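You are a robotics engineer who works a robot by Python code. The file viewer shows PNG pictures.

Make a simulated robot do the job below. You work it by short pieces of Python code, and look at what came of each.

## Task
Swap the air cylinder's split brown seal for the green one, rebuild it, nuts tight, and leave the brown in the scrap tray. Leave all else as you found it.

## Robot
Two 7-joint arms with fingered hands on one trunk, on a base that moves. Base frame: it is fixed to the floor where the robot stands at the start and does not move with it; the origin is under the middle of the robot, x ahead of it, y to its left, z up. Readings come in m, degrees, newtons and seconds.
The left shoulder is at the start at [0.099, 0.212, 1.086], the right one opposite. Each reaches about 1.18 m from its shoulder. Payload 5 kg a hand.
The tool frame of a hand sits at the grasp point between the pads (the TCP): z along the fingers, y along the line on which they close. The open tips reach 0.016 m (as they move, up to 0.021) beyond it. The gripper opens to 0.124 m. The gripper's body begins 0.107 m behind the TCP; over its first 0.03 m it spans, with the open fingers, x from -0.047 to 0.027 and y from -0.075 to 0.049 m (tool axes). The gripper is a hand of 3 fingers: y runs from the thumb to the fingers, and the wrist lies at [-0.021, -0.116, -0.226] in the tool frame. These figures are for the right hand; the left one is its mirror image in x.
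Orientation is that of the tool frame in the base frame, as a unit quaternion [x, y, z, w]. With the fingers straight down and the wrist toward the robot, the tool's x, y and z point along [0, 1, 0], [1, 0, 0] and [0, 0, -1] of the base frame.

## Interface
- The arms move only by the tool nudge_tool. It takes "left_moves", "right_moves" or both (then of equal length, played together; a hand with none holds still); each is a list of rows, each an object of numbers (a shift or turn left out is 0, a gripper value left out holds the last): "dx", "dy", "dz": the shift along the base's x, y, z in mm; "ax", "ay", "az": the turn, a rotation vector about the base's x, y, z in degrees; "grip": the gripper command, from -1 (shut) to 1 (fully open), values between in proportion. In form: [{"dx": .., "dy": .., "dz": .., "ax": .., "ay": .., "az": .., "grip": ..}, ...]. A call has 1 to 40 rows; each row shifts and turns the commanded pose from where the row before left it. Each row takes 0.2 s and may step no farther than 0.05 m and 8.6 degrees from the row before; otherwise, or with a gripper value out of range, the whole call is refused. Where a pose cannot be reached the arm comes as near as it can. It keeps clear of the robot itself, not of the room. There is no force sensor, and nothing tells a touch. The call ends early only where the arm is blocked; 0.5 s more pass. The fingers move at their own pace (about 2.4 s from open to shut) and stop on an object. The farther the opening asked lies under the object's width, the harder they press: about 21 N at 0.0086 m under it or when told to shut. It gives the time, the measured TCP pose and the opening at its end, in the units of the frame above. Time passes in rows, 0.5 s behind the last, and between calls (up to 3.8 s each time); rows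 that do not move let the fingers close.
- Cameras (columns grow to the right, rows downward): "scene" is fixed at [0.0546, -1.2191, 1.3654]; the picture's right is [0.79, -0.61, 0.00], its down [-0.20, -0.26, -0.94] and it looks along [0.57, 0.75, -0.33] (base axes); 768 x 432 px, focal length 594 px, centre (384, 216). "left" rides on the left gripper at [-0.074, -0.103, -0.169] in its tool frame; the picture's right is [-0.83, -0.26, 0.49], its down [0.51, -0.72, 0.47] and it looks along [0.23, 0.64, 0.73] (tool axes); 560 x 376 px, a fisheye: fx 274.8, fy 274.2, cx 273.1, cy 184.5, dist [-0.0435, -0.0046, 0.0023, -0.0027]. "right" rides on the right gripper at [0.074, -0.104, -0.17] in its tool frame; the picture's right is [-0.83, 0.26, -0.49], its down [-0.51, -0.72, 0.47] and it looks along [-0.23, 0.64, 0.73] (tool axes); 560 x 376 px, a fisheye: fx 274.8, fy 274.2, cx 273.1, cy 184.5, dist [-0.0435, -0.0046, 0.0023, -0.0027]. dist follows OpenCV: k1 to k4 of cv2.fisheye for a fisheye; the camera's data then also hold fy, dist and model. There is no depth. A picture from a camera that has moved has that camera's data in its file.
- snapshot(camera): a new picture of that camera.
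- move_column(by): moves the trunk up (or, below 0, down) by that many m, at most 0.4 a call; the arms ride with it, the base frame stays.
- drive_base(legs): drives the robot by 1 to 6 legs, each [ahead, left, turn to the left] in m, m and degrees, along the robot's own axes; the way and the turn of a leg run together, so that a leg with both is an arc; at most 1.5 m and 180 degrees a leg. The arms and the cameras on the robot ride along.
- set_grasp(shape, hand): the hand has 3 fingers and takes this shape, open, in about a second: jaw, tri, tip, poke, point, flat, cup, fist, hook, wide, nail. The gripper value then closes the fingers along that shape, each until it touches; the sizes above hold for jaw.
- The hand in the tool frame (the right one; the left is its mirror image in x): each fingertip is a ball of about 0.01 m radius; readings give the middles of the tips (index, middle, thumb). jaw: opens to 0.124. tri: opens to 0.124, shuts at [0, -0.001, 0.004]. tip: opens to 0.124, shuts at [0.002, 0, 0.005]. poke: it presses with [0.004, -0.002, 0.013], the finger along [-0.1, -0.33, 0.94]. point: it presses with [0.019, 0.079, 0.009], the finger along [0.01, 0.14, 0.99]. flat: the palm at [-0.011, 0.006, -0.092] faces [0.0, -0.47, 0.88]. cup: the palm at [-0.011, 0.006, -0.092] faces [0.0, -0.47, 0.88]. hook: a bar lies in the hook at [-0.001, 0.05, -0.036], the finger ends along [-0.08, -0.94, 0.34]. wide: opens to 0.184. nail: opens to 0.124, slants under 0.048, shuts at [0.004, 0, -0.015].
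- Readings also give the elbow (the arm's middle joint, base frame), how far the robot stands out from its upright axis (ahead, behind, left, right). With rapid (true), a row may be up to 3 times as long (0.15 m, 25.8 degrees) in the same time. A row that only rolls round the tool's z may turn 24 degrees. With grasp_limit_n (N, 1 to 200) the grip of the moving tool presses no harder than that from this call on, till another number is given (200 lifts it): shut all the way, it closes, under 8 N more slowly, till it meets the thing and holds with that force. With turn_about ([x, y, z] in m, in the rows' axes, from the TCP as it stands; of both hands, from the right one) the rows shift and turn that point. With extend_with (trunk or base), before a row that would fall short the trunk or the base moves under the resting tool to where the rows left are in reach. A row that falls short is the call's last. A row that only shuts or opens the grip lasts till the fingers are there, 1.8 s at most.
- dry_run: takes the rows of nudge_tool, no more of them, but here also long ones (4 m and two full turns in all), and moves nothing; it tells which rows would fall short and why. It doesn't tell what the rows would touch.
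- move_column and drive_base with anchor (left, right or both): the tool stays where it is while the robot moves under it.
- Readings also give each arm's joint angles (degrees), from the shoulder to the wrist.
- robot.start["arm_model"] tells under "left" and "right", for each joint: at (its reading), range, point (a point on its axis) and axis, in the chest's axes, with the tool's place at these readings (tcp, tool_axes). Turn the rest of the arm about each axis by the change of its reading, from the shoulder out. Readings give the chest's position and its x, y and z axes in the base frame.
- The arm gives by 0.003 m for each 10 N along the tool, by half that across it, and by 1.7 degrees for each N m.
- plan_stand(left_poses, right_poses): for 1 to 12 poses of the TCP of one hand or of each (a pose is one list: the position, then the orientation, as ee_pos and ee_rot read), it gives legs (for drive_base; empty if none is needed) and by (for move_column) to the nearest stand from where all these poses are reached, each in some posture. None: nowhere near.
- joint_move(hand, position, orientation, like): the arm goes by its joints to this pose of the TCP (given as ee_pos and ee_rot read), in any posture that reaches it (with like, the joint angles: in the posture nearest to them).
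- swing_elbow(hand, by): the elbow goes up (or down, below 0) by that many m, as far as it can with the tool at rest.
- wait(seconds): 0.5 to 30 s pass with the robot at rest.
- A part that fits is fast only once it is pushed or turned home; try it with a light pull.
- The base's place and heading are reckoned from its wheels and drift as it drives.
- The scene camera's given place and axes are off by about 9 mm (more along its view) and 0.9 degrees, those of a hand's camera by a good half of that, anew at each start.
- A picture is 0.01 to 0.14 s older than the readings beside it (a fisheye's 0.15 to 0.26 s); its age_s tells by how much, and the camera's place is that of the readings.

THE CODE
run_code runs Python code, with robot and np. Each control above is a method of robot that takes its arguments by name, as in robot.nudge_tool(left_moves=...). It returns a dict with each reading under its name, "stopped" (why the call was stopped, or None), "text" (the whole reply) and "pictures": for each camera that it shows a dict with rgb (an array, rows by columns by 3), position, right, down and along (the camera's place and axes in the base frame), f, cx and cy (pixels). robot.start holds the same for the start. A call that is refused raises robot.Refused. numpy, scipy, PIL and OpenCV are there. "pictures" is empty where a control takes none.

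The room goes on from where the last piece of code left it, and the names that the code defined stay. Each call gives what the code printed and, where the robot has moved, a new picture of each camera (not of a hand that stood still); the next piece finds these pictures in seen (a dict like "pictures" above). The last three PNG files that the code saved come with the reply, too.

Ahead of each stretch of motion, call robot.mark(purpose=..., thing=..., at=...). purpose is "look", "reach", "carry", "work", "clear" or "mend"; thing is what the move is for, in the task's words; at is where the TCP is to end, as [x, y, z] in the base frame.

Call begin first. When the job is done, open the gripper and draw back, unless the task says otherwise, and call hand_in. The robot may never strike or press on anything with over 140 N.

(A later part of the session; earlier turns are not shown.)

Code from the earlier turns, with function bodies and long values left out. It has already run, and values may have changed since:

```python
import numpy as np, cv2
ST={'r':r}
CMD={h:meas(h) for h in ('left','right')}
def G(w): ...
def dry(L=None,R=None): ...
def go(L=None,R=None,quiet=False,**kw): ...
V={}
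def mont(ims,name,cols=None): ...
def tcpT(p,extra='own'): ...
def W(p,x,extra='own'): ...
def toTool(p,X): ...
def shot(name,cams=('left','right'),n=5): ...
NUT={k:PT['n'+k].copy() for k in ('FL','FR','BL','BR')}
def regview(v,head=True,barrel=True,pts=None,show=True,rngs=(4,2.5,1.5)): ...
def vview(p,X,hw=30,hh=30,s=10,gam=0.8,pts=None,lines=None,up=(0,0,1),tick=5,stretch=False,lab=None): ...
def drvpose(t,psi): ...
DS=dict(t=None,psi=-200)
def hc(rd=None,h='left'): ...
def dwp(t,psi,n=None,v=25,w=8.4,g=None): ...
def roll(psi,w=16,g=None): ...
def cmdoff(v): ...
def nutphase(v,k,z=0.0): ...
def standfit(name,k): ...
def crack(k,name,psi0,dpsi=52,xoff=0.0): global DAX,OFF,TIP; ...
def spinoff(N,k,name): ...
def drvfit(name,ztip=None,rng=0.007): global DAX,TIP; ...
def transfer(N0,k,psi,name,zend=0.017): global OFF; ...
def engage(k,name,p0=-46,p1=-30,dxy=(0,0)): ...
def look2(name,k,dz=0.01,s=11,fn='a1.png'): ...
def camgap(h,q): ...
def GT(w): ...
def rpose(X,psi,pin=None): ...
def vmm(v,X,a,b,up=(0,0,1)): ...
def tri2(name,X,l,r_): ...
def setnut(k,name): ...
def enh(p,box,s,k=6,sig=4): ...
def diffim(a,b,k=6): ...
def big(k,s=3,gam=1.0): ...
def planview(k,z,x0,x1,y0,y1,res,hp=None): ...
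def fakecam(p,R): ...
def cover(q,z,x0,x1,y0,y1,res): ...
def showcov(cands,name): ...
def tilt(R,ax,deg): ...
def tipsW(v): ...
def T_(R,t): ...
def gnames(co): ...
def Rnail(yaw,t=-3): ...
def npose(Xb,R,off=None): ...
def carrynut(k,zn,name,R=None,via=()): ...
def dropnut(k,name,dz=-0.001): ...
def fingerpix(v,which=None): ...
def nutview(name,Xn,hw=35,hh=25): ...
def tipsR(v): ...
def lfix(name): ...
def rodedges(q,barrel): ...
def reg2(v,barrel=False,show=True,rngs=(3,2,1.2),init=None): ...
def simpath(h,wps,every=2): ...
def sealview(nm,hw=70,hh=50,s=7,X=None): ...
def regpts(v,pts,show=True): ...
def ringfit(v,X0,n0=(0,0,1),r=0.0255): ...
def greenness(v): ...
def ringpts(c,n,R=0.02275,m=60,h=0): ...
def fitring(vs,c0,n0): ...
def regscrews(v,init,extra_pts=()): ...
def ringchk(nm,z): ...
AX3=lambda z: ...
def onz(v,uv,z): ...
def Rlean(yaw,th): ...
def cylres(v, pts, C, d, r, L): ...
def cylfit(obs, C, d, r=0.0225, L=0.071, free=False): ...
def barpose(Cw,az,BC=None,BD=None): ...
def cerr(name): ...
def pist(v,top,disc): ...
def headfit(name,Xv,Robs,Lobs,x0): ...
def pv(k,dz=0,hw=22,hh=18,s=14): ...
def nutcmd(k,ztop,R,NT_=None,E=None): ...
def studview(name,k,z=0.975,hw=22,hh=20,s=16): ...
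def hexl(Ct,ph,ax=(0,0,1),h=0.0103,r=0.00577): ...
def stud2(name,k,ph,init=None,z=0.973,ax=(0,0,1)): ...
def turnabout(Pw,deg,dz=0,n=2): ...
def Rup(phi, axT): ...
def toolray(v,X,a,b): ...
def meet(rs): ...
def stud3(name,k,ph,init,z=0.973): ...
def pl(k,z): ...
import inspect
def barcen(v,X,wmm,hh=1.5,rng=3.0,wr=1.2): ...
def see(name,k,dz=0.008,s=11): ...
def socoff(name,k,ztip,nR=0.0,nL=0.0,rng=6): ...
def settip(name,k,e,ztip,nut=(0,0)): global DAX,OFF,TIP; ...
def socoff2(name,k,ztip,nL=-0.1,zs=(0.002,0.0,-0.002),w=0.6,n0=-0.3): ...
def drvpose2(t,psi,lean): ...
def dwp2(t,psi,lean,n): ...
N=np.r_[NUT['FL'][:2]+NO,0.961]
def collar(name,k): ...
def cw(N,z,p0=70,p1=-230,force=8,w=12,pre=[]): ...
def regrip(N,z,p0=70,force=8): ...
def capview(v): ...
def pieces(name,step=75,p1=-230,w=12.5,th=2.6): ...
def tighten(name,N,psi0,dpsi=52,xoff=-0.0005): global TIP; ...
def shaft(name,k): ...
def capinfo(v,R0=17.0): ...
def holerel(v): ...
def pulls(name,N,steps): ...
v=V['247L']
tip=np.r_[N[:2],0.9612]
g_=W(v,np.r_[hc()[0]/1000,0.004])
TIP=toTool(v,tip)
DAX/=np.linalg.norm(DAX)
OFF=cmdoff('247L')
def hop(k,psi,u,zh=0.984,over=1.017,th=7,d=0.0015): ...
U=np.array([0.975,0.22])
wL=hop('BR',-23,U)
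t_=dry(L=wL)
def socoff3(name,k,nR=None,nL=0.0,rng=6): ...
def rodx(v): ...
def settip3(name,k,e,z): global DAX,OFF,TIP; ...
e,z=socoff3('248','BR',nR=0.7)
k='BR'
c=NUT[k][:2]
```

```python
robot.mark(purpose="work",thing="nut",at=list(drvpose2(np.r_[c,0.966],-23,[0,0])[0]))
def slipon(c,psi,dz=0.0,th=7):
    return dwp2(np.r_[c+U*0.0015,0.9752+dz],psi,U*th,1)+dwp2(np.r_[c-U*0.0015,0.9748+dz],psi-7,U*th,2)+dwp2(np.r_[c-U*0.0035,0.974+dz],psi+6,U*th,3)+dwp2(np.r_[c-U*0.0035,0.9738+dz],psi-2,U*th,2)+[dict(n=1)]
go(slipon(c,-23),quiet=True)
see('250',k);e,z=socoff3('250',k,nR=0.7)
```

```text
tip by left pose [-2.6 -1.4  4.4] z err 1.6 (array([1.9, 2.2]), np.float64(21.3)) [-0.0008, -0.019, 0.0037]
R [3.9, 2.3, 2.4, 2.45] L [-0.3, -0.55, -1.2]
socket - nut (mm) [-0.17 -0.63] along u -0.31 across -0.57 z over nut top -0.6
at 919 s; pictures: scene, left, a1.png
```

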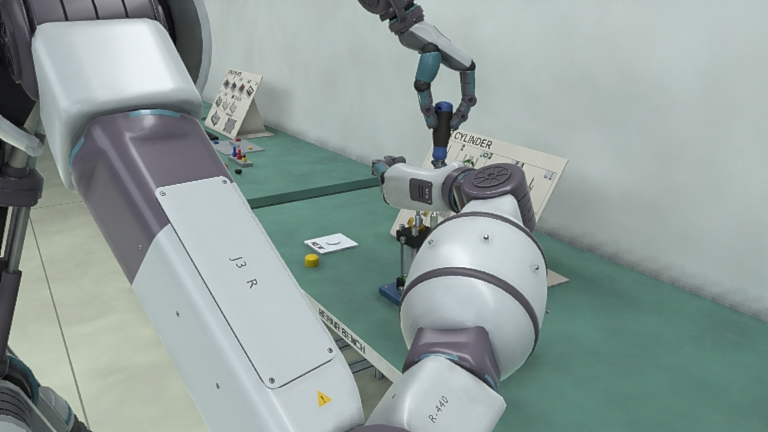

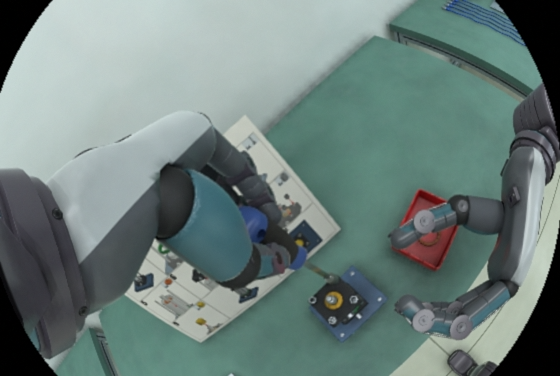

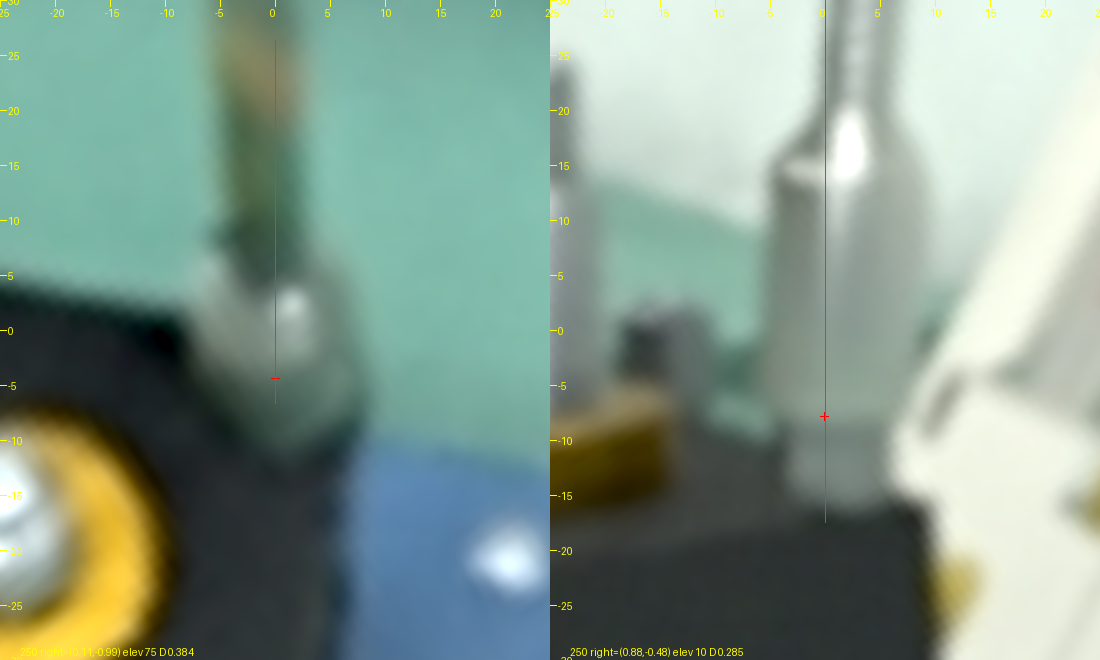

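```python
def sink(name,k,zt=0.973):
    settip3(name,k,np.zeros(2),zt);OFF[2]=0.0008;c=NUT[k][:2];p=DS['psi']
    return dwp2(np.r_[c,zt-0.001],p,DS['lean']*0.5,2)+dwp2(np.r_[c,0.9665],p,[0,0],3)
wL=sink('250',k);n1=len(wL);wL+=dwp(np.r_[c,0.9652],-230,w=8.4)
t_=dry(L=wL)
if 'every row' in t_:
    go(L=wL);print(hc(),ST['r']['left_fingertips']);see('251',k);print(collar('251',k),holerel('251L'))
```

```text
TIP [0.0057 0.0011 0.196 ] DAX [-0.0198  0.0057 -0.9998] OFF [ 0.0004 -0.001   0.0021] lean [6.0084 1.1782]
30 rows: every row is in reach
left fingertips at the last pose, as now bent (base frame): [[0.765, -0.412, 1.156], [0.747, -0.43, 1.156], [0.784, -0.447, 1.157]]
t 925.5 stopped: None chest [0.1726, -0.3732, 1.3362]
left [ 0.7711 -0.4324  1.1616] err mm [-0.1  0.5  1.1] deg [-0.14  0.36 -0.12] w 0.0212 q [123.9, 7.1, -106.3, 82.3, 122.0, -114.2, -157.2]
right [ 0.6841 -0.4872  1.1013] err mm [ 2.1 -2.2  1.3] deg [0.13 0.32 0.18] w 0.0447 q [19.1, 50.4, -11.0, 125.5, 128.4, -49.7, -158.3]
(array([2.2, 2.8]), np.float64(21.0)) [[-0.0095, 0.0202, 0.0042], [0.0159, 0.0187, 0.0037], [0.0009, -0.0182, 0.0028]]
tip by left pose [-1.4  1.9 -5.6] z err 1.1 (array([2.2, 2.8]), np.float64(21.0)) [0.0009, -0.0182, 0.0028]
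[np.float64(0.6), np.float64(1.0)] (-11.0, 6.5, 1864)
at 927 s; pictures: scene, left, a1.png
```

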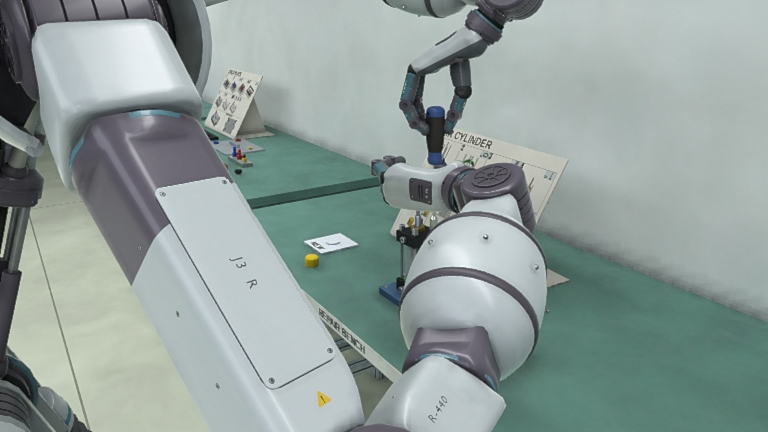

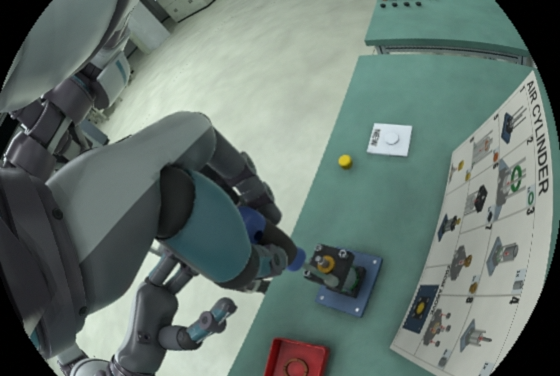

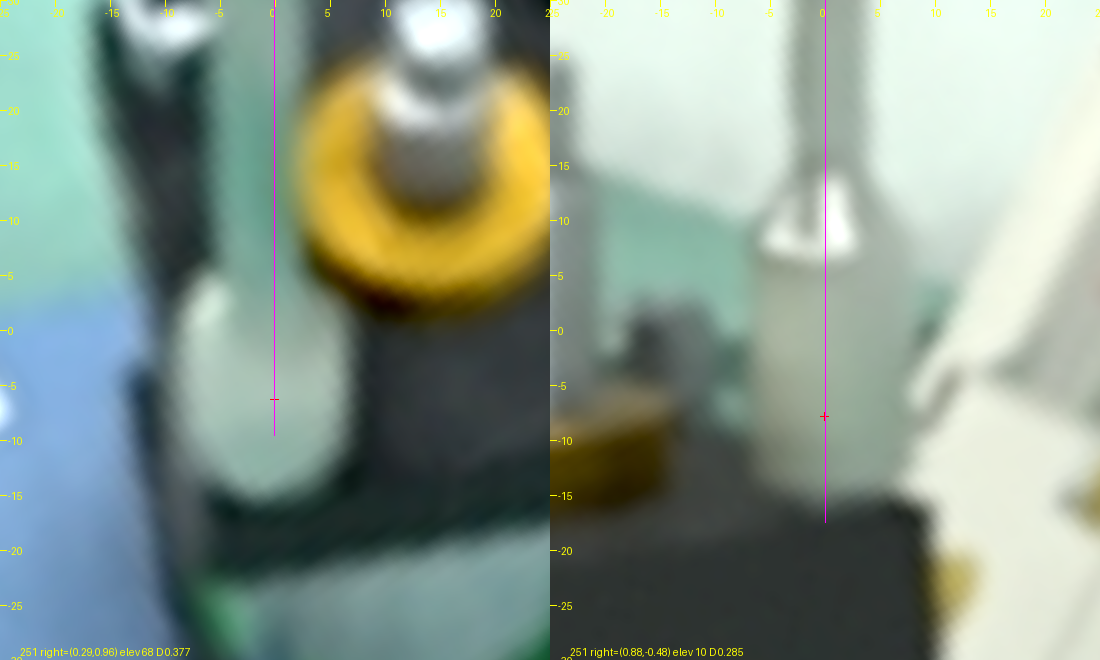

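```python
def rundown(k,name,p0=80,zs=(0.0022,0.0013,0.0005,0.0)):
    global TIP,DAX,OFF
    TIP=np.array([0.001,0,0.194]);DAX=np.array([0,0,-1.]);OFF=np.array([-0.0002,0.0,0.0008]);DS['lean']=np.zeros(2);N=np.r_[NUT[k][:2],0.961]
    for i,z in enumerate(zs):
        ok=cw(N,z,p0=p0,force=9);nm=name+'_%d'%i
        shot(nm,n=3);regview(nm+'R',show=False);print('   collar',collar(nm,k),'hole',holerel(nm+'L'))
        if not ok or not -4.5<hc()[0][0]<7: print('BREAK');break
    return N
print(robot.dry_run(left_moves=[dict(az=20)]*15+[dict(az=10)])['text'][:200])
N=rundown('BR','252')
```

```text
every row is in reach
left fingertips at the last pose, as now bent (base frame): [[0.783, -0.415, 1.156], [0.759, -0.412, 1.156], [0.767, -0.452, 1.157]]
grip 0.0219 (array([10.7, -3.5]), np.float64(26.0))
  end 0.0174 (array([15. , -2.3]), np.float64(24.3)) tip shifts [[0.4, -9.0], [0.0, 0.0], [-0.2, 5.8]]
   collar [np.float64(-1.2), np.float64(-1.0)] hole (None, None, None)
BREAK
at 939 s; pictures: scene, left
```

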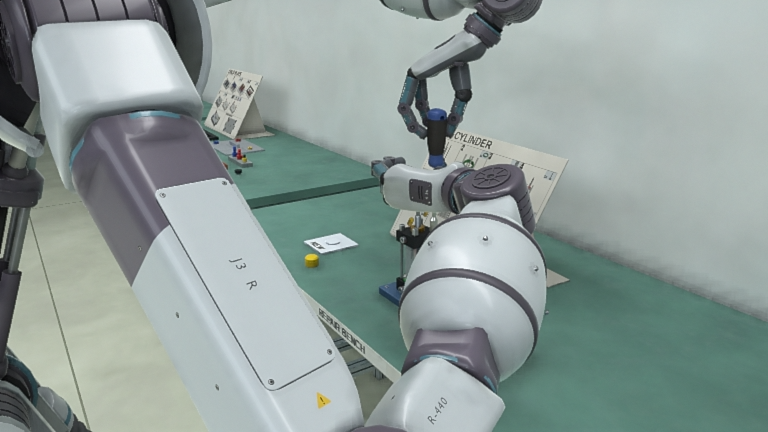

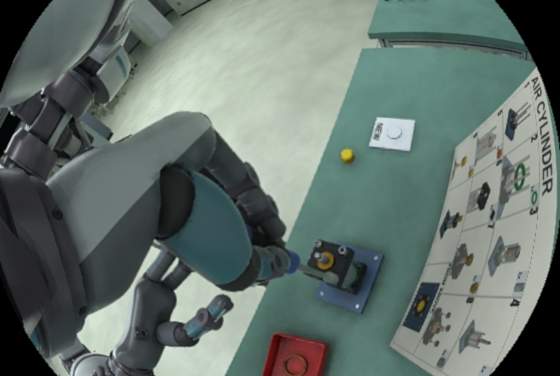

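```python
nm='252_0';regview(nm+'L');shaft(nm,'BR');print(ST['r']['left_fingertips'],tcpT(V[nm+'L'])[:3,3],CMD['left'][0],W(V[nm+'L'],np.r_[hc()[0]/1000,0.004])-N)
vl=[np.array([NUT[k]+[0,0,z] for z in (-0.01,0.2)])]
mont([vview(nm+'R',NUT[k]+[0,0,0.07],30,90,5,lines=vl,stretch=True,tick=10),vview(nm+'L',NUT[k]+[0,0,0.12],50,90,5,lines=vl,stretch=True,tick=10)],'a1.png')
```

```text
252_0L n 75 med|r| 0.28 E [1.7 0.5 0.3] [-0.01 -0.08  0.02]
R [0.75, 0.6, 0.6, 0.45] [ 0.88 -0.47]
[[-0.0082, 0.0049, 0.0048], [0.0157, 0.022, 0.0047], [-0.0001, -0.0214, 0.0036]] [ 0.7722 -0.4321  1.1554] [ 0.7697 -0.4327  1.1564] [-0.0065 -0.0103  0.1904]
at 939 s; pictures: a1.png
```

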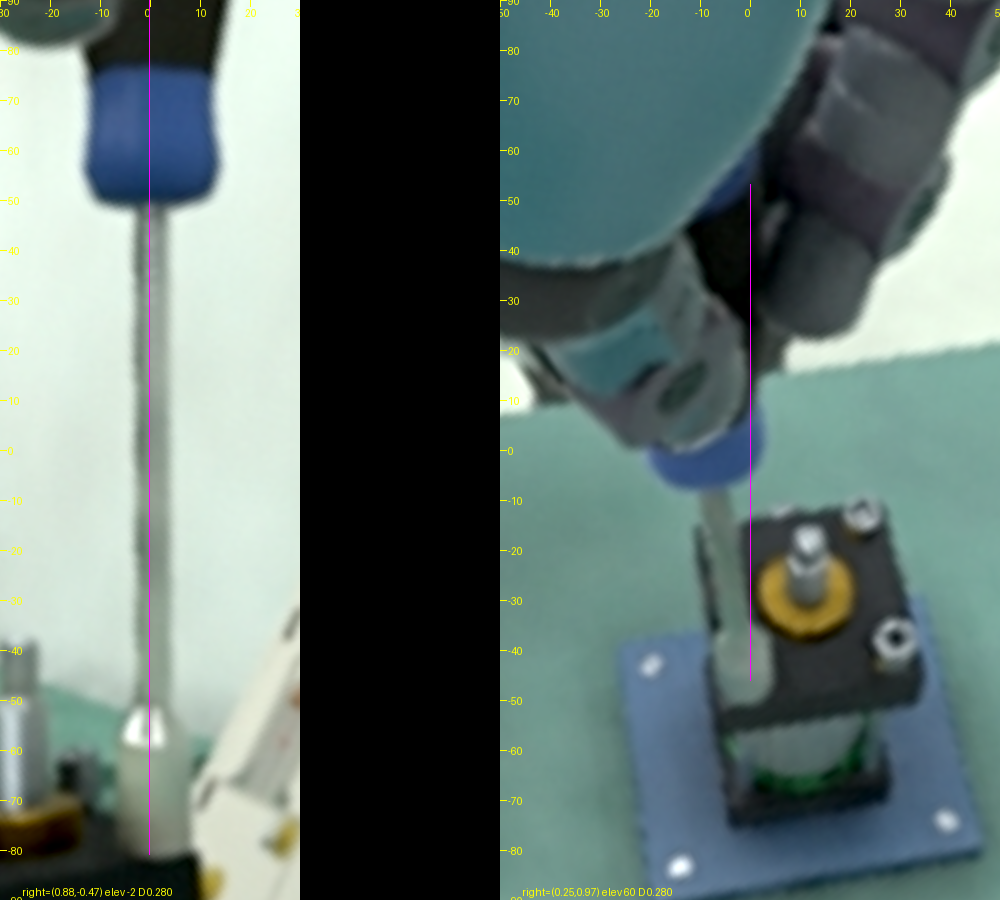

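```python
def handlepos(name,k,N):
    zs=(0.06,0.08,0.10);r_=[barcen(name+'R',NUT[k]+[0,0,z],6.8,wr=0.4,rng=9) for z in zs]
    sR=np.median([(a[0]-0.3)/(z+0.005) for a,z in zip(r_,zs)])*0.185;o=capinfo(name+'L')
    sL=((o['X']-N)[:2]@o['rt']*1000+o['edge']-16.5)*0.185/0.205;fw=np.array([-o['rt'][1],o['rt'][0]])
    sF=((o['X']-N)[:2]@fw*1000+(o['bot']+5.3)/0.7)*0.9
    A=np.array([r_[0][3],o['rt'],fw*0.3]);d=np.linalg.lstsq(A,[sR,sL,sF*0.3],rcond=None)[0]
    print('   handle off',np.round(d,1),'(R %.1f L %.1f F %.1f)'%(sR,sL,sF),'hole',o['az'],o.get('rel'));return np.r_[d/1000,0]
def plumbwp(N,z):
    """put the gripped handle over the nut's axis"""
    global TIP
    h=hc()[0]/1000;TIP=np.array([h[0],h[1],0.194]);return dwp(N+[0,0,z],DS['psi'],n=1)
def regrip2(k,name,N,z,p0=80,force=9,xoff=0.0015,wopen=0.052):
    global TIP
    pre=plumbwp(N,DS['t'][2]-N[2]) if np.linalg.norm(hc()[0]-TIP[:2]*1000)>2.5 else []
    TIP=np.array([xoff,0,0.194])
    go(pre+[dict(n=1,g=G(wopen))]+dwp(N+[0,0,z],DS['psi'],n=1)+roll(p0,20)+dwp(N+[0,0,z],p0,n=1),quiet=True)
    if ST['r']['stopped']: return False
    shot(name,n=3);regview(name+'R',show=False);regview(name+'L',show=False);d=handlepos(name,k,N);print('   collar',collar(name,k))
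    mv=dwp(N+[0,0,z]+d,p0,n=1) if np.linalg.norm(d)>0.003 else []
    go(mv+[dict(n=1,g=-1)],grasp_limit_n=force,quiet=True);print('grip',ST['r']['left_grip_width'],hc())
    return ST['r']['left_grip_width']>0.0185 and -4<hc()[0][0]<6.5
def turn(N,z,p1,w=12):
    f0=np.array(ST['r']['left_fingertips']);t0=TIP.copy()
    pre=plumbwp(N,z) if (np.linalg.norm(DS['t'][:2]-N[:2])>0.001 or np.linalg.norm(hc()[0]-TIP[:2]*1000)>2.5) else []
    if np.linalg.norm(TIP[:2])>0.0025: wp=dwp(N+[0,0,z],p1,w=8.4)
    else: wp=roll(p1,w)
    go(pre+wp,quiet=True);f1=np.array(ST['r']['left_fingertips']);print('  end',DS['psi'],ST['r']['left_grip_width'],hc(),'tip shifts',np.round((f1-f0)[:,:2]*1000,1).tolist())
    return not ST['r']['stopped'] and ST['r']['left_grip_width']>0.0185 and -4.5<hc()[0][0]<7
ok=regrip2('BR','253',N,0.0013)
mont([capview('253L')],'a1.png')
```

```text
handle off [-5.8  4.9] (R -7.0 L -3.6 F 11.1) hole None None
   collar [np.float64(-8.4), np.float64(-0.6)]
grip 0.0229 (array([ 3.5, -2.4]), np.float64(23.7))
at 948 s; pictures: scene, left, a1.png
```

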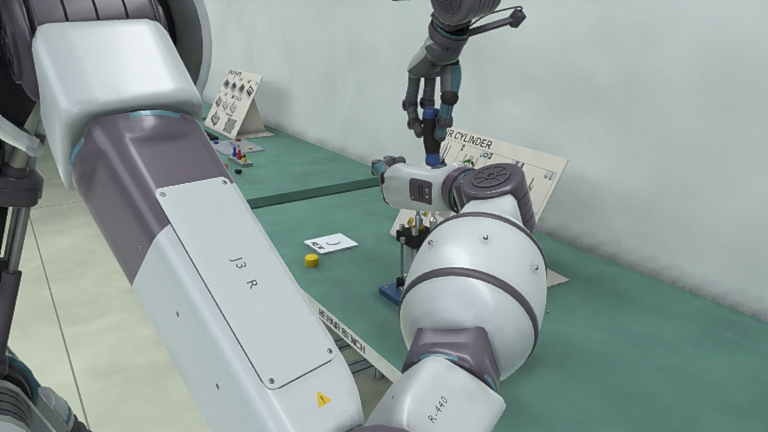

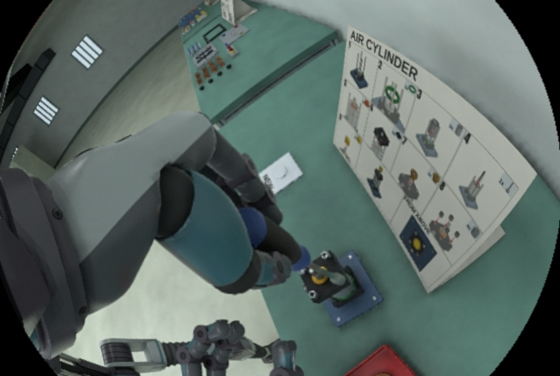

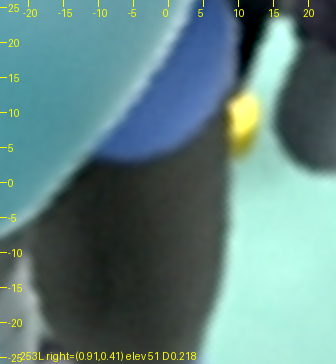

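```python
def turn(N,z,p1,w=12):
    global TIP
    f0=np.array(ST['r']['left_fingertips']);h=hc()[0]/1000
    TIP=np.array([0,0,0.194]) if np.linalg.norm(h)<0.005 else np.array([h[0],h[1],0.194])
    pre=dwp(N+[0,0,z],DS['psi'],n=1)
    if np.linalg.norm(pre[0]['p']-CMD['left'][0])<0.002: pre=[]
    wp=dwp(N+[0,0,z],p1,w=8.4) if np.linalg.norm(TIP[:2])>0 else roll(p1,w)
    go(pre+wp,quiet=True);f1=np.array(ST['r']['left_fingertips']);print('  end',DS['psi'],ST['r']['left_grip_width'],hc(),'tip shifts',np.round((f1-f0)[:,:2]*1000,1).tolist())
    return not ST['r']['stopped'] and ST['r']['left_grip_width']>0.0185 and -4.5<hc()[0][0]<7
ok=turn(N,0.0013,-230)
for i,z in enumerate((0.0005,0.0)):
    if ok: ok=regrip2('BR','254_%d'%i,N,z)
    if ok: ok=turn(N,z,-230)
shot('254',n=3);regview('254R',show=False);print(ok,collar('254','BR'),holerel('254L'));mont([capview(v) for v in ('254_0L','254_1L','254L') if v in V],'a1.png')
```

```text
end -230 0.0174 (array([ 3.2, -1.9]), np.float64(21.8)) tip shifts [[-1.2, -2.2], [-0.8, -1.3], [-1.3, 2.6]]
False [np.float64(-1.5), np.float64(-2.8)] (None, None, None)
at 954 s; pictures: scene, left, a1.png
```

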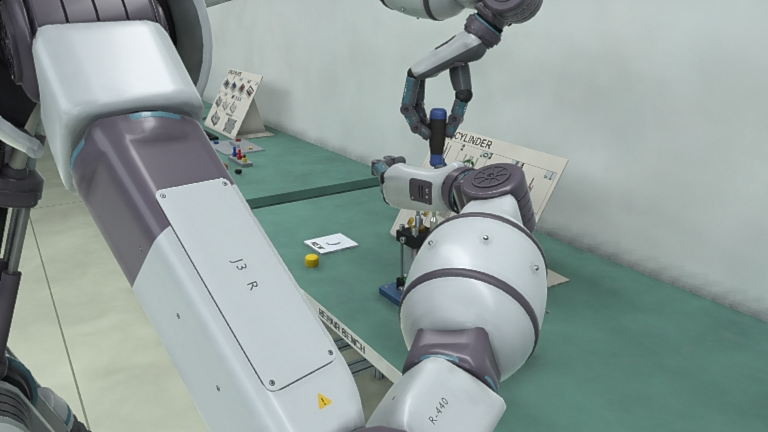

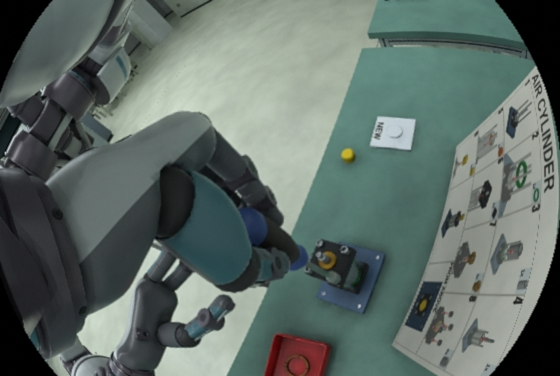

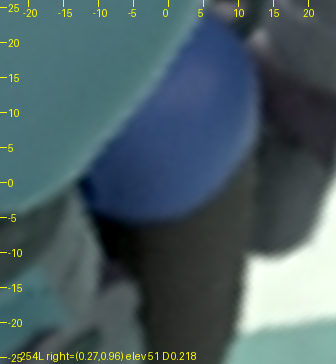

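```python
src=inspect.getsource(turn).replace('0.0185','0.015');exec(src);src=inspect.getsource(regrip2).replace('0.0185','0.015');exec(src)
ok=True
for i,z in enumerate((0.0005,0.0)):
    if ok: ok=regrip2('BR','255_%d'%i,N,z)
    if ok: ok=turn(N,z,-230)
shot('255',n=3);regview('255R',show=False);print(ok,collar('255','BR'),holerel('255L'));mont([capview(v) for v in ('255_0L','255_1L','255L') if v in V],'a1.png')
```

```text
handle off [-4.1  2.6] (R -4.5 L -2.9 F 7.4) hole -42.7 23.2
   collar [np.float64(-4.6), np.float64(-3.1)]
grip 0.02 (array([ 4.5, -3.8]), np.float64(24.3))
  end -230 0.0158 (array([ 3.9, -3.8]), np.float64(22.9)) tip shifts [[-0.1, -1.4], [-1.2, -1.2], [0.4, 1.3]]
   handle off [-2.5 -2.8] (R -0.3 L -3.7 F 2.7) hole None None
   collar [np.float64(-2.9), np.float64(-2.8)]
grip 0.0249 (array([ 4.1, -1.8]), np.float64(25.1))
  end -230 0.0184 (array([ 8.3, -1. ]), np.float64(22.0)) tip shifts [[-0.5, -7.1], [-0.8, -0.2], [-1.6, 5.6]]
False [np.float64(-0.6), np.float64(-1.5)] (None, None, None)
at 984 s; pictures: scene, a1.png
```

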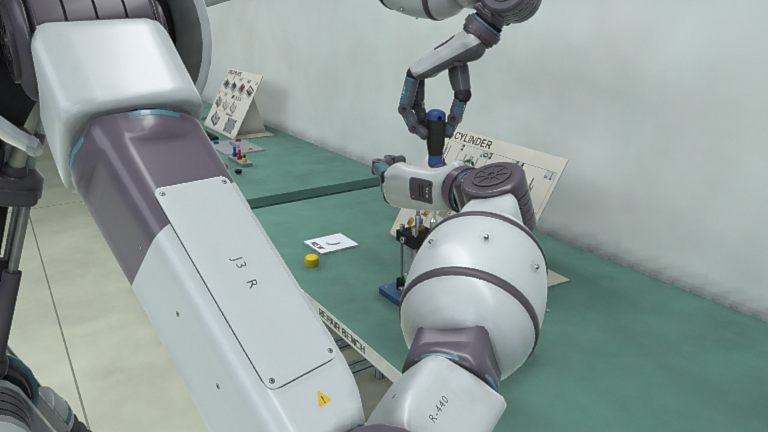

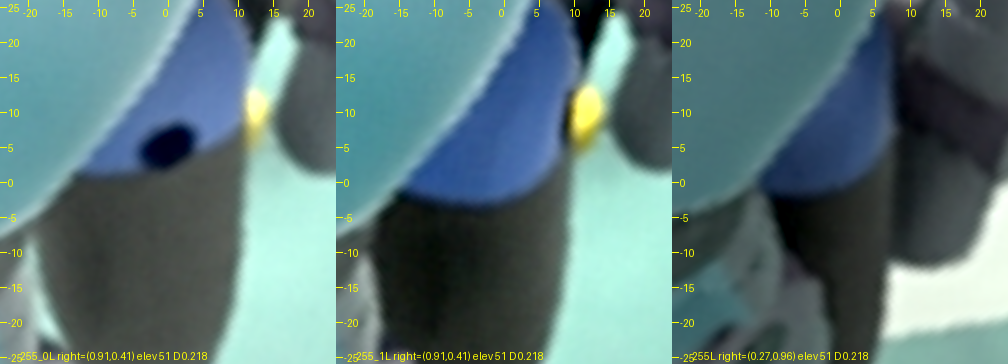

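```python
ok=regrip2('BR','256',N,0.0,xoff=-0.0015)
if ok: ok=turn(N,0.0,-150)
shot('257',n=3);regview('257R',show=False);print(ok,collar('257','BR'),holerel('257L'));mont([capview(v) for v in ('256L','257L') if v in V],'a1.png')
```

```text
handle off [-0.3 -1.8] (R 0.8 L -1.1 F -0.2) hole None None
   collar [np.float64(-3.6), np.float64(-3.8)]
grip 0.0205 (array([ 2.6, -0.8]), np.float64(23.8))
  end -150 0.017 (array([2.4, 3.3]), np.float64(16.2)) tip shifts [[1.9, -3.7], [-1.3, -5.2], [0.6, 11.7]]
True [np.float64(-8.4), np.float64(2.7)] (58.3, -7.0, 172)
at 997 s; pictures: scene, right, left, a1.png
```

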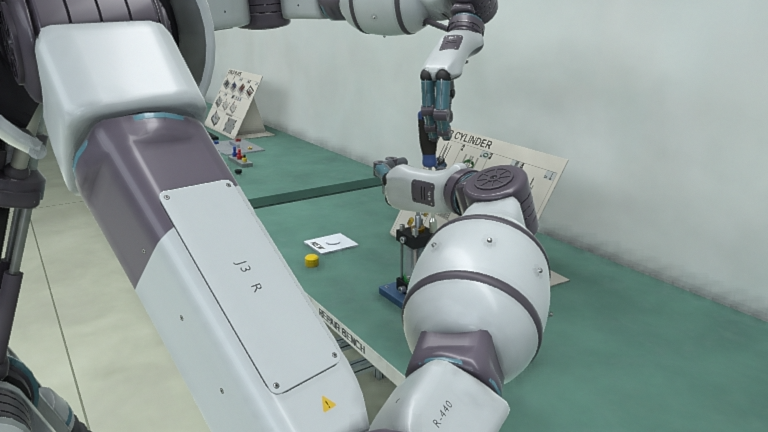

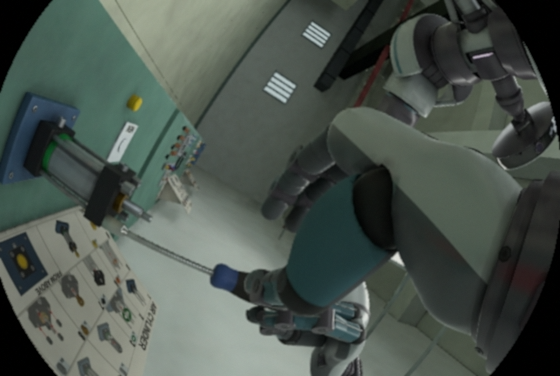

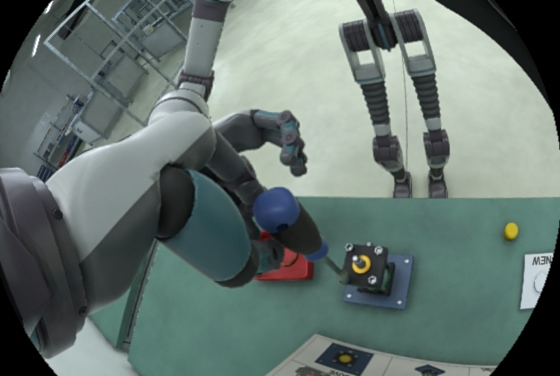

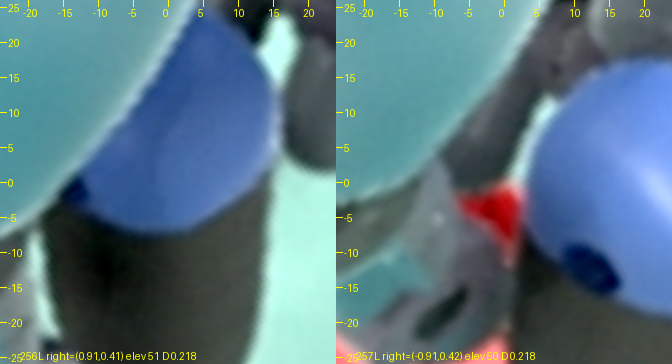

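```python
print({k_:v for k_,v in ST['r'].items() if k_.startswith(('left','right_ee','chest'))});regview('257L');regview('257R');shaft('257','BR')
vl=[np.array([NUT[k]+[0,0,z] for z in (-0.01,0.2)])]
mont([vview('257R',NUT[k]+[0,0,0.09],40,110,4,lines=vl,stretch=True,tick=10),vview('257L',NUT[k]+[0,0,0.14],70,110,4,lines=vl,stretch=True,tick=10,pts=list(W(V['257L'],ST['r']['left_fingertips'])))],'a1.png')
```

```text
{'left_ee_pos': [0.7702, -0.4436, 1.1557], 'left_ee_rot': [0.87, -0.492, 0.003, 0.006], 'left_grip_width': 0.017, 'left_shape': 'jaw', 'left_fingertips': [[-0.0075, 0.0161, 0.0054], [0.015, 0.0135, 0.0028], [-0.0003, -0.0126, 0.0011]], 'left_joint angles': [112.8, 22.1, -92.7, 85.3, 132.8, -86.7, -87.1], 'left_elbow': [0.6475, -0.0174, 1.3776], 'right_ee_pos': [0.6858, -0.4923, 1.1027], 'right_ee_rot': [-0.27, 0.654, 0.272, 0.652], "left joints allow a turn about the tool's z of": [100.0, -270.0], 'chest position': [0.1745, -0.3765, 1.3375], 'chest axes': [[0.9564, -0.0032, -0.2921], [0.0042, 1.0, 0.0029], [0.2921, -0.004, 0.9564]]}
257L n 55 med|r| 0.26 E [ 0.9 -0.9  0.8] [-0.02 -0.08  0.02]
257R n 92 med|r| 0.43 E [-2.   0.9 -2.2] [-0.01  0.14  0.05]
R [-2.3, -3.8, -5.35, -6.9] [ 0.88 -0.47]
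at 997 s; pictures: a1.png
```

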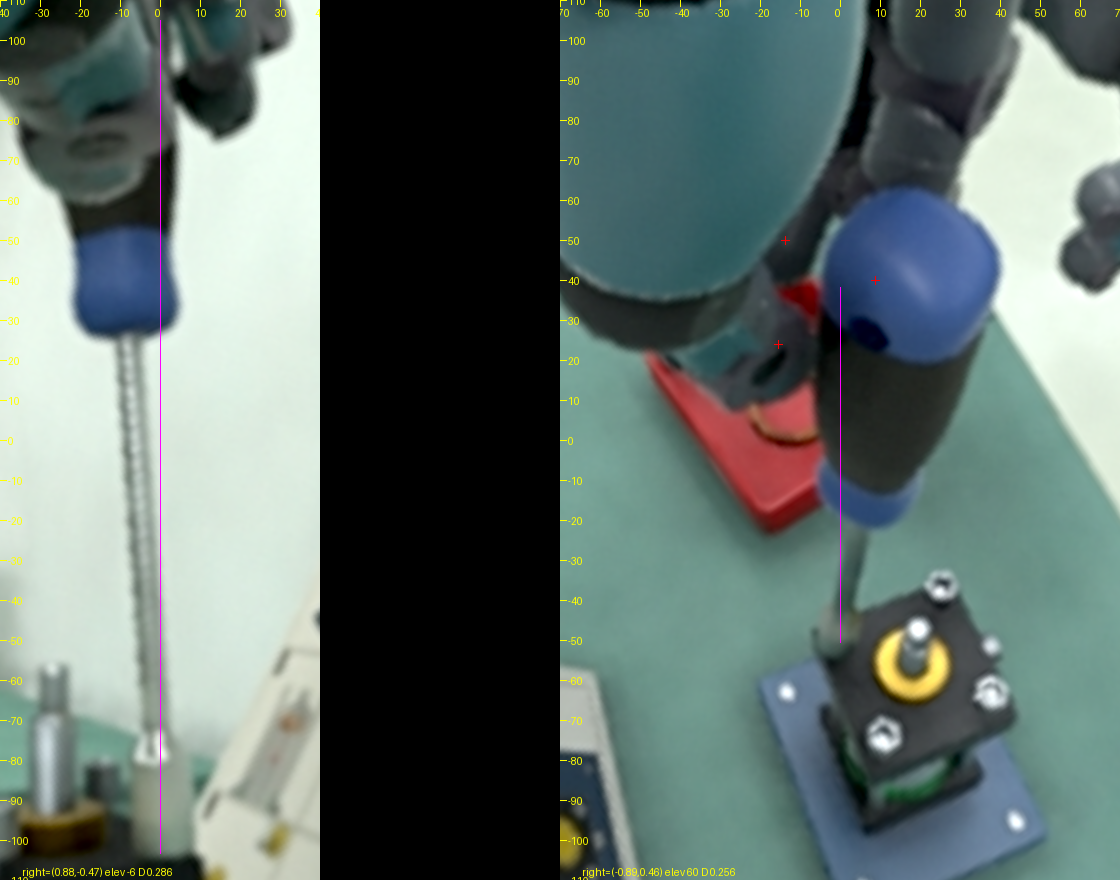

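```python
robot.mark(purpose="mend",thing="nut",at=list(CMD['left'][0]))
go([dict(n=1,g=G(0.056)),dict(n=1)])
shot('258',n=3);regview('258R');regview('258L');shaft('258','BR');d=handlepos('258','BR',N)
mont([vview('258R',NUT[k]+[0,0,0.09],40,110,4,lines=vl,stretch=True,tick=10),vview('258L',NUT[k]+[0,0,0.14],70,110,4,lines=vl,stretch=True,tick=10,pts=list(W(V['258L'],ST['r']['left_fingertips']))),capview('258L')],'a1.png')
```

```text
t 999.2 stopped: None chest [0.1735, -0.3729, 1.3376]
left [ 0.7672 -0.4336  1.1538] err mm [-0.3 -0.5 -0.4] deg [0.06 0.1  0.67] w 0.0561 q [113.0, 22.2, -92.9, 85.5, 132.6, -87.5, -86.9]
right [ 0.6832 -0.4876  1.1026] err mm [ 1.2 -2.6  2.6] deg [0.13 0.32 0.18] w 0.0447 q [19.0, 50.4, -11.1, 125.4, 128.4, -49.7, -158.4]
258R n 90 med|r| 0.38 E [-0.6  1.1 -0.6] [0.   0.04 0.04]
258L n 57 med|r| 0.29 E [0.6 0.5 1.1] [ 0.14 -0.08  0.02]
R [0.5, 0.2, 0.15, -0.2] [ 0.88 -0.48]
   handle off [-0.2  0.8] (R -0.3 L 0.8 F -0.7) hole 26.6 -37.8
at 999 s; pictures: scene, right, left, a1.png
```

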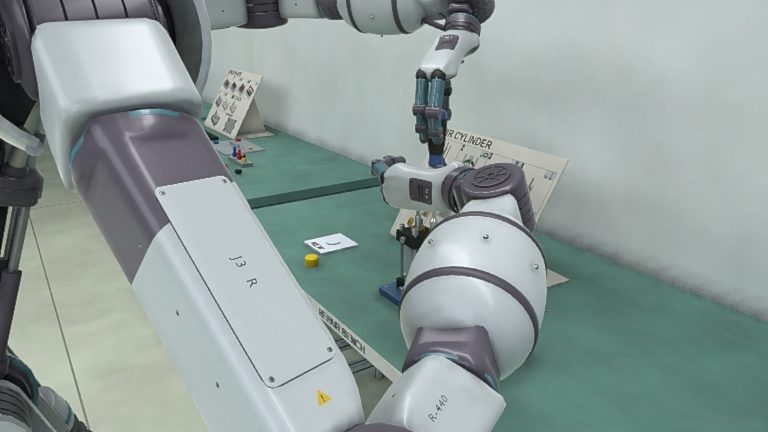

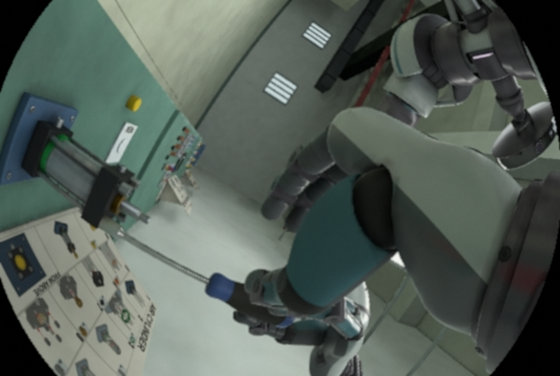

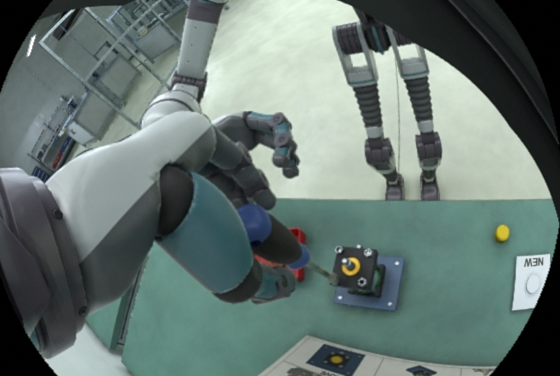

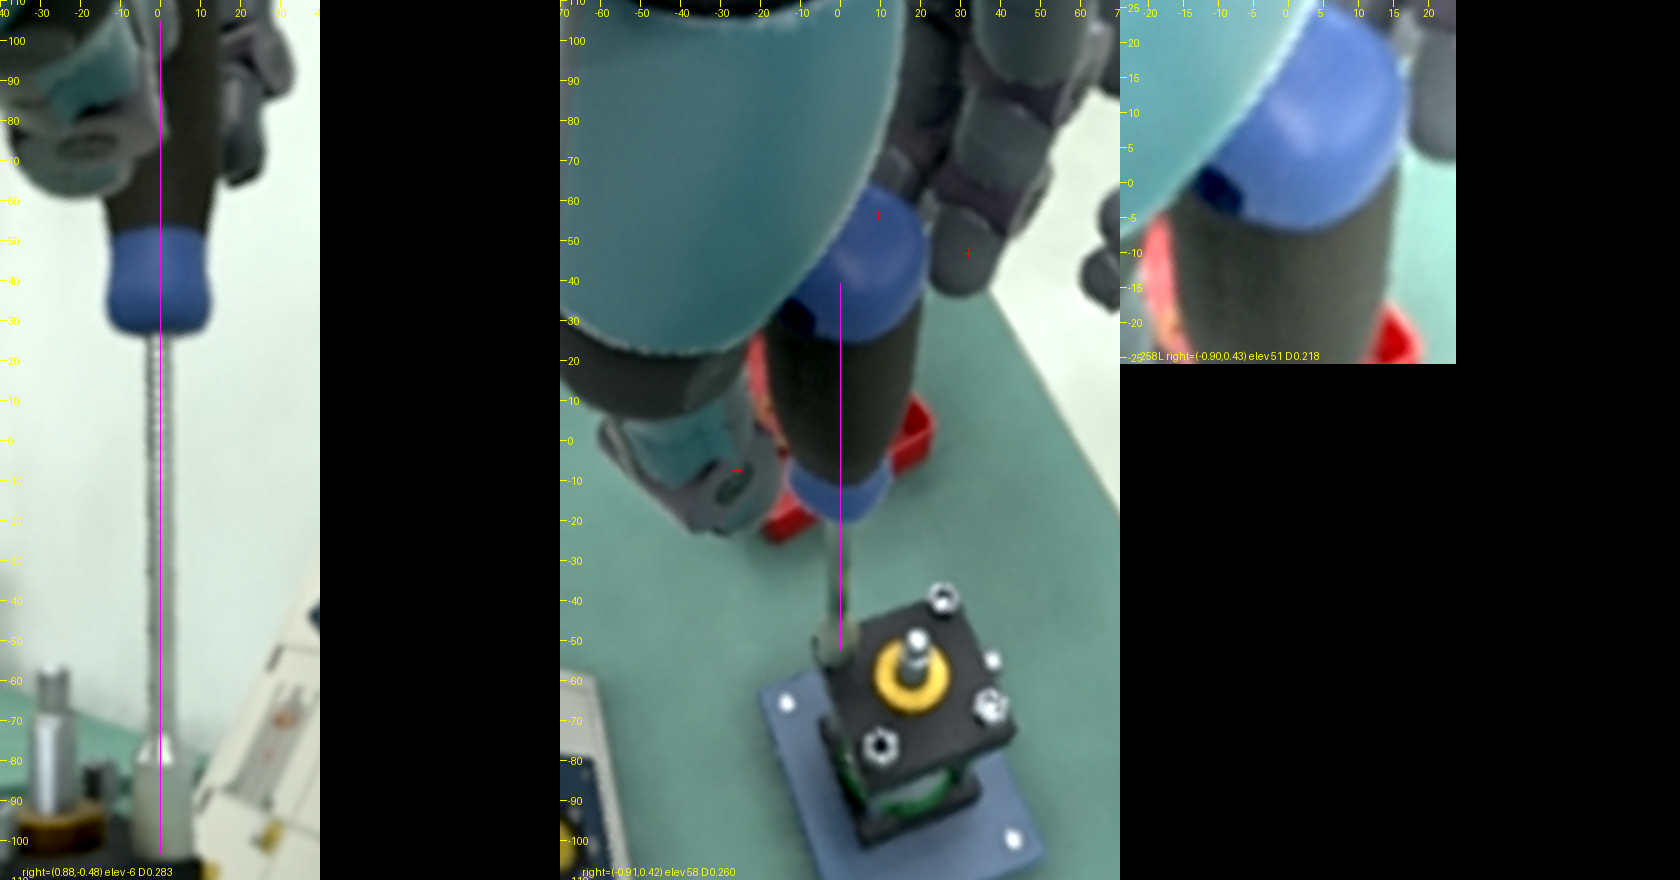

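```python
robot.mark(purpose="work",thing="nut",at=list(drvpose(N,-60)[0]))
def regrip3(k,name,N,z,p0,force=200,xoff=0.0005,wopen=0.052,held=True):
    global TIP
    pre=plumbwp(N,DS['t'][2]-N[2]) if held and np.linalg.norm(hc()[0]-TIP[:2]*1000)>2.5 else []
    TIP=np.array([xoff,0,0.194])
    go(pre+([dict(n=1,g=G(wopen))] if held else [])+dwp(N+[0,0,z],DS['psi'],n=1)+roll(p0,20)+dwp(N+[0,0,z],p0,n=1),quiet=True)
    if ST['r']['stopped']: return False
    shot(name,n=3);regview(name+'R',show=False);regview(name+'L',show=False);d=handlepos(name,k,N);print('   collar',collar(name,k))
    mv=dwp(N+[0,0,z]+d,p0,n=1) if np.linalg.norm(d)>0.003 else []
    go(mv+[dict(n=1,g=-1)],grasp_limit_n=force,quiet=True);print('grip',ST['r']['left_grip_width'],hc(),ST['r']['left_fingertips'])
    return ST['r']['left_grip_width']>0.015 and -3<hc()[0][0]<5.5
def pulls(name,N,steps):
    global TIP
    ims=[];h=hc()[0]/1000;TIP=np.array([np.clip(h[0],-0.002,0.004),np.clip(h[1],-0.003,0.003),0.194])
    for i,step in enumerate(steps):
        go(dwp(N,DS['psi']-step,w=6.1),quiet=True);f=ST['r']['left_fingertips']
        v=name+'_%d'%i;shot(v,cams=('left',),n=2);h=holerel(v+'L');ims.append(capview(v+'L'))
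        print('psi',DS['psi'],'tips',np.round(np.array(f)[:,:2]*1000,1).tolist(),'hc',hc()[0],'w',ST['r']['left_grip_width'],'hole',h,'defl',np.round((np.array(ST['r']['left_ee_pos'])-CMD['left'][0])*1000,1))
        if f[2][0]<-0.0105 or not -4.5<hc()[0][0]<8 or ST['r']['left_grip_width']<0.016 or ST['r']['stopped']: break
    mont(ims,'a1.png')
if regrip3('BR','259',N,0.0,12,held=False): pulls('260',N,[36,24,18])
```

```text
handle off [0.1 1.5] (R 0.0 L -1.5 F -0.6) hole 32.4 -14.2
   collar [np.float64(-3.4), np.float64(-3.9)]
grip 0.0243 (array([-1.5, -2.5]), np.float64(25.8)) [[-0.009, 0.0222, 0.0048], [0.0148, 0.0175, 0.0053], [0.001, -0.0282, 0.0043]]
psi -24 tips [[-8.3, 21.2], [16.7, 10.6], [-9.0, -23.2]] hc [-3.  -1.1] w 0.02 hole (27.1, 15.2, 859) defl [-1.9 -1.6 -0.3]
psi -48 tips [[-7.9, 19.9], [16.6, 12.2], [-14.4, -21.4]] hc [-1.4 -2.3] w 0.0198 hole (21.8, 33.8, 693) defl [-0.6 -0.7 -0.5]
at 1007 s; pictures: scene, left, a1.png
```

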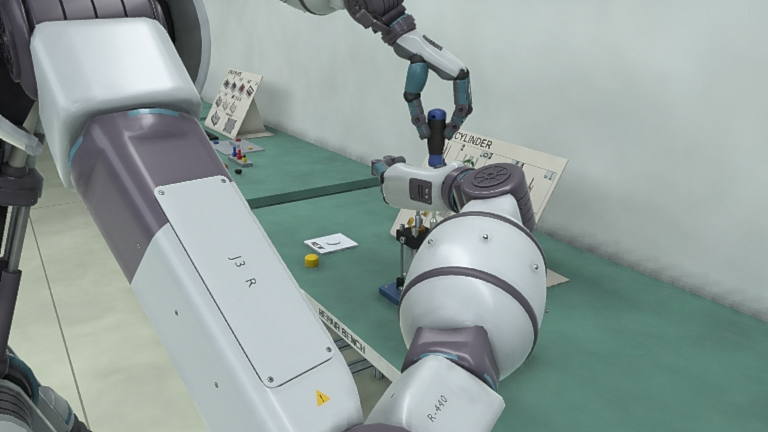

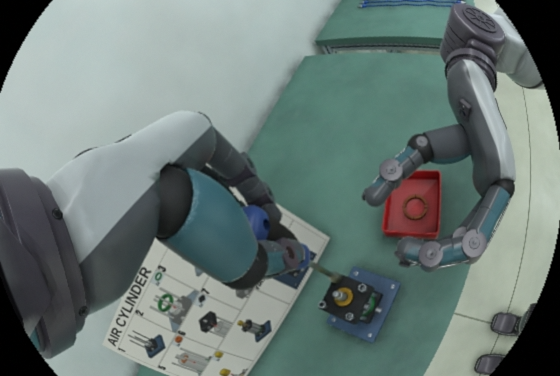

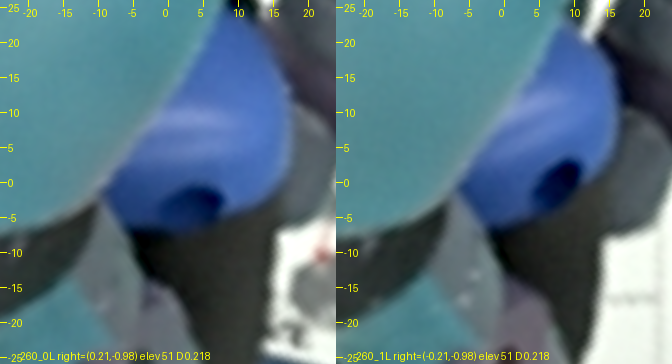

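```python
go(dwp(N,-58,w=5.1),quiet=True);f=ST['r']['left_fingertips']
shot('261',cams=('left',),n=3);print(np.round(np.array(f)[:,:2]*1000,1).tolist(),hc(),ST['r']['left_grip_width'],holerel('261L'))
mont([capview(v) for v in ('259L','260_0L','260_1L','261L')],'a1.png')
```

```text
[[-7.9, 19.9], [16.4, 8.9], [-19.2, -19.0]] (array([-3.4, -2.5]), np.float64(22.8)) 0.0155 (25.8, 48.2, 119)
at 1008 s; pictures: scene, left, a1.png
```

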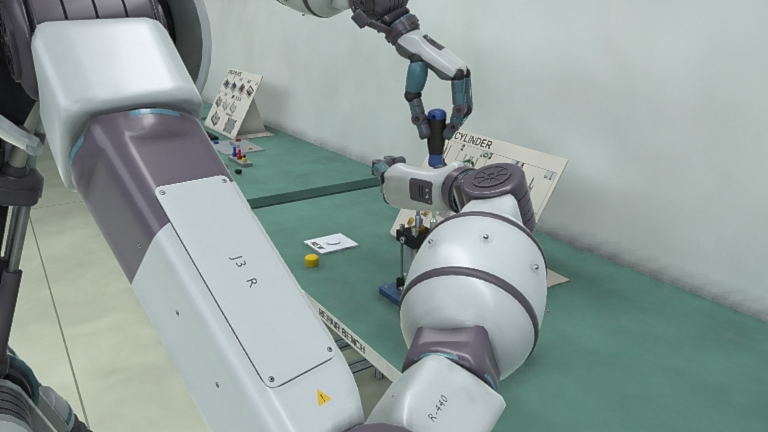

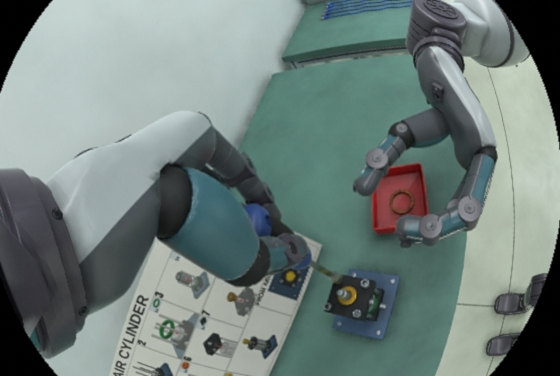

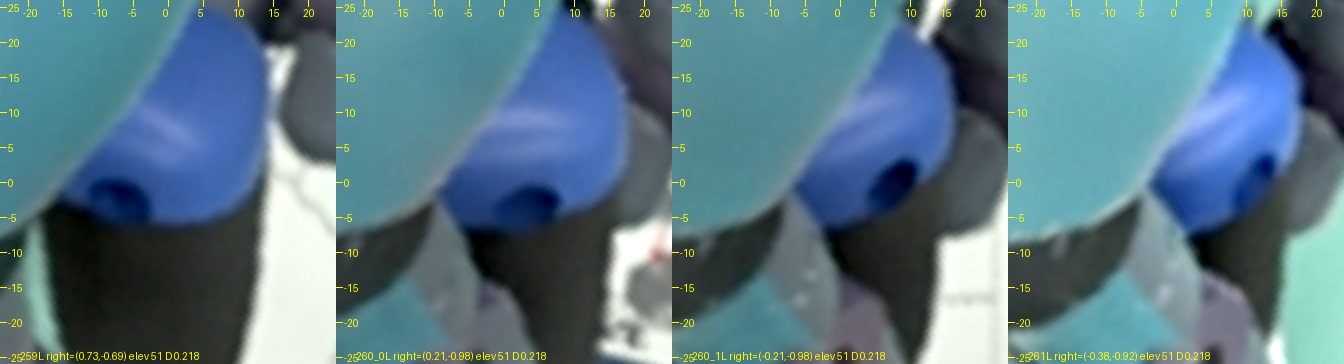

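```python
robot.mark(purpose="clear",thing="nut",at=list(drvpose(N+[0,0,0.05],-20)[0]))
go(dwp(N,-12,w=8)+[dict(n=1,g=-1)],grasp_limit_n=14,quiet=True);print(ST['r']['left_fingertips'],hc(),ST['r']['left_grip_width'])
shot('262');regview('262R',show=False);regview('262L',show=False);shaft('262','BR');print(holerel('262L'));d=handlepos('262','BR',N)
for k_ in ('FR','BL'):
    print(k_,[nutphase(v,k_,0.004) for v in ('248L','249L','251L','254L','258L','259L','262L') if 'extra' in V[v]])
mont([capview('262L'),vview('262R',NUT['BL']+[0,0,0.002],14,14,13,stretch=True,tick=2,pts=[NUT['BL']+[0,0,0.005]])],'a1.png')
```

```text
[[-0.0096, 0.0179, 0.0054], [0.0172, 0.0135, 0.0053], [-0.0083, -0.0213, 0.0035]] (array([ 1. , -1.4]), np.float64(22.0)) 0.0155
R [1.0, 1.0, 1.0, 1.0] [ 0.88 -0.48]
(41.9, 19.5, 945)
   handle off [4.2 5.1] (R 1.5 L -3.4 F 3.6) hole 41.9 19.5
FR [(np.float64(-17.1), np.float64(3.4)), (np.float64(-20.7), np.float64(2.6)), (np.float64(-24.0), np.float64(0.8)), (np.float64(-26.6), np.float64(2.4)), (np.float64(-18.3), np.float64(3.1)), (np.float64(-19.9), np.float64(2.9))]
BL [(np.float64(17.3), np.float64(1.2)), (np.float64(16.8), np.float64(2.0)), (np.float64(7.5), np.float64(2.0)), (np.float64(8.2), np.float64(4.1)), (np.float64(10.9), np.float64(2.0)), (np.float64(5.8), np.float64(2.1))]
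at 1010 s; pictures: scene, left, a1.png
```

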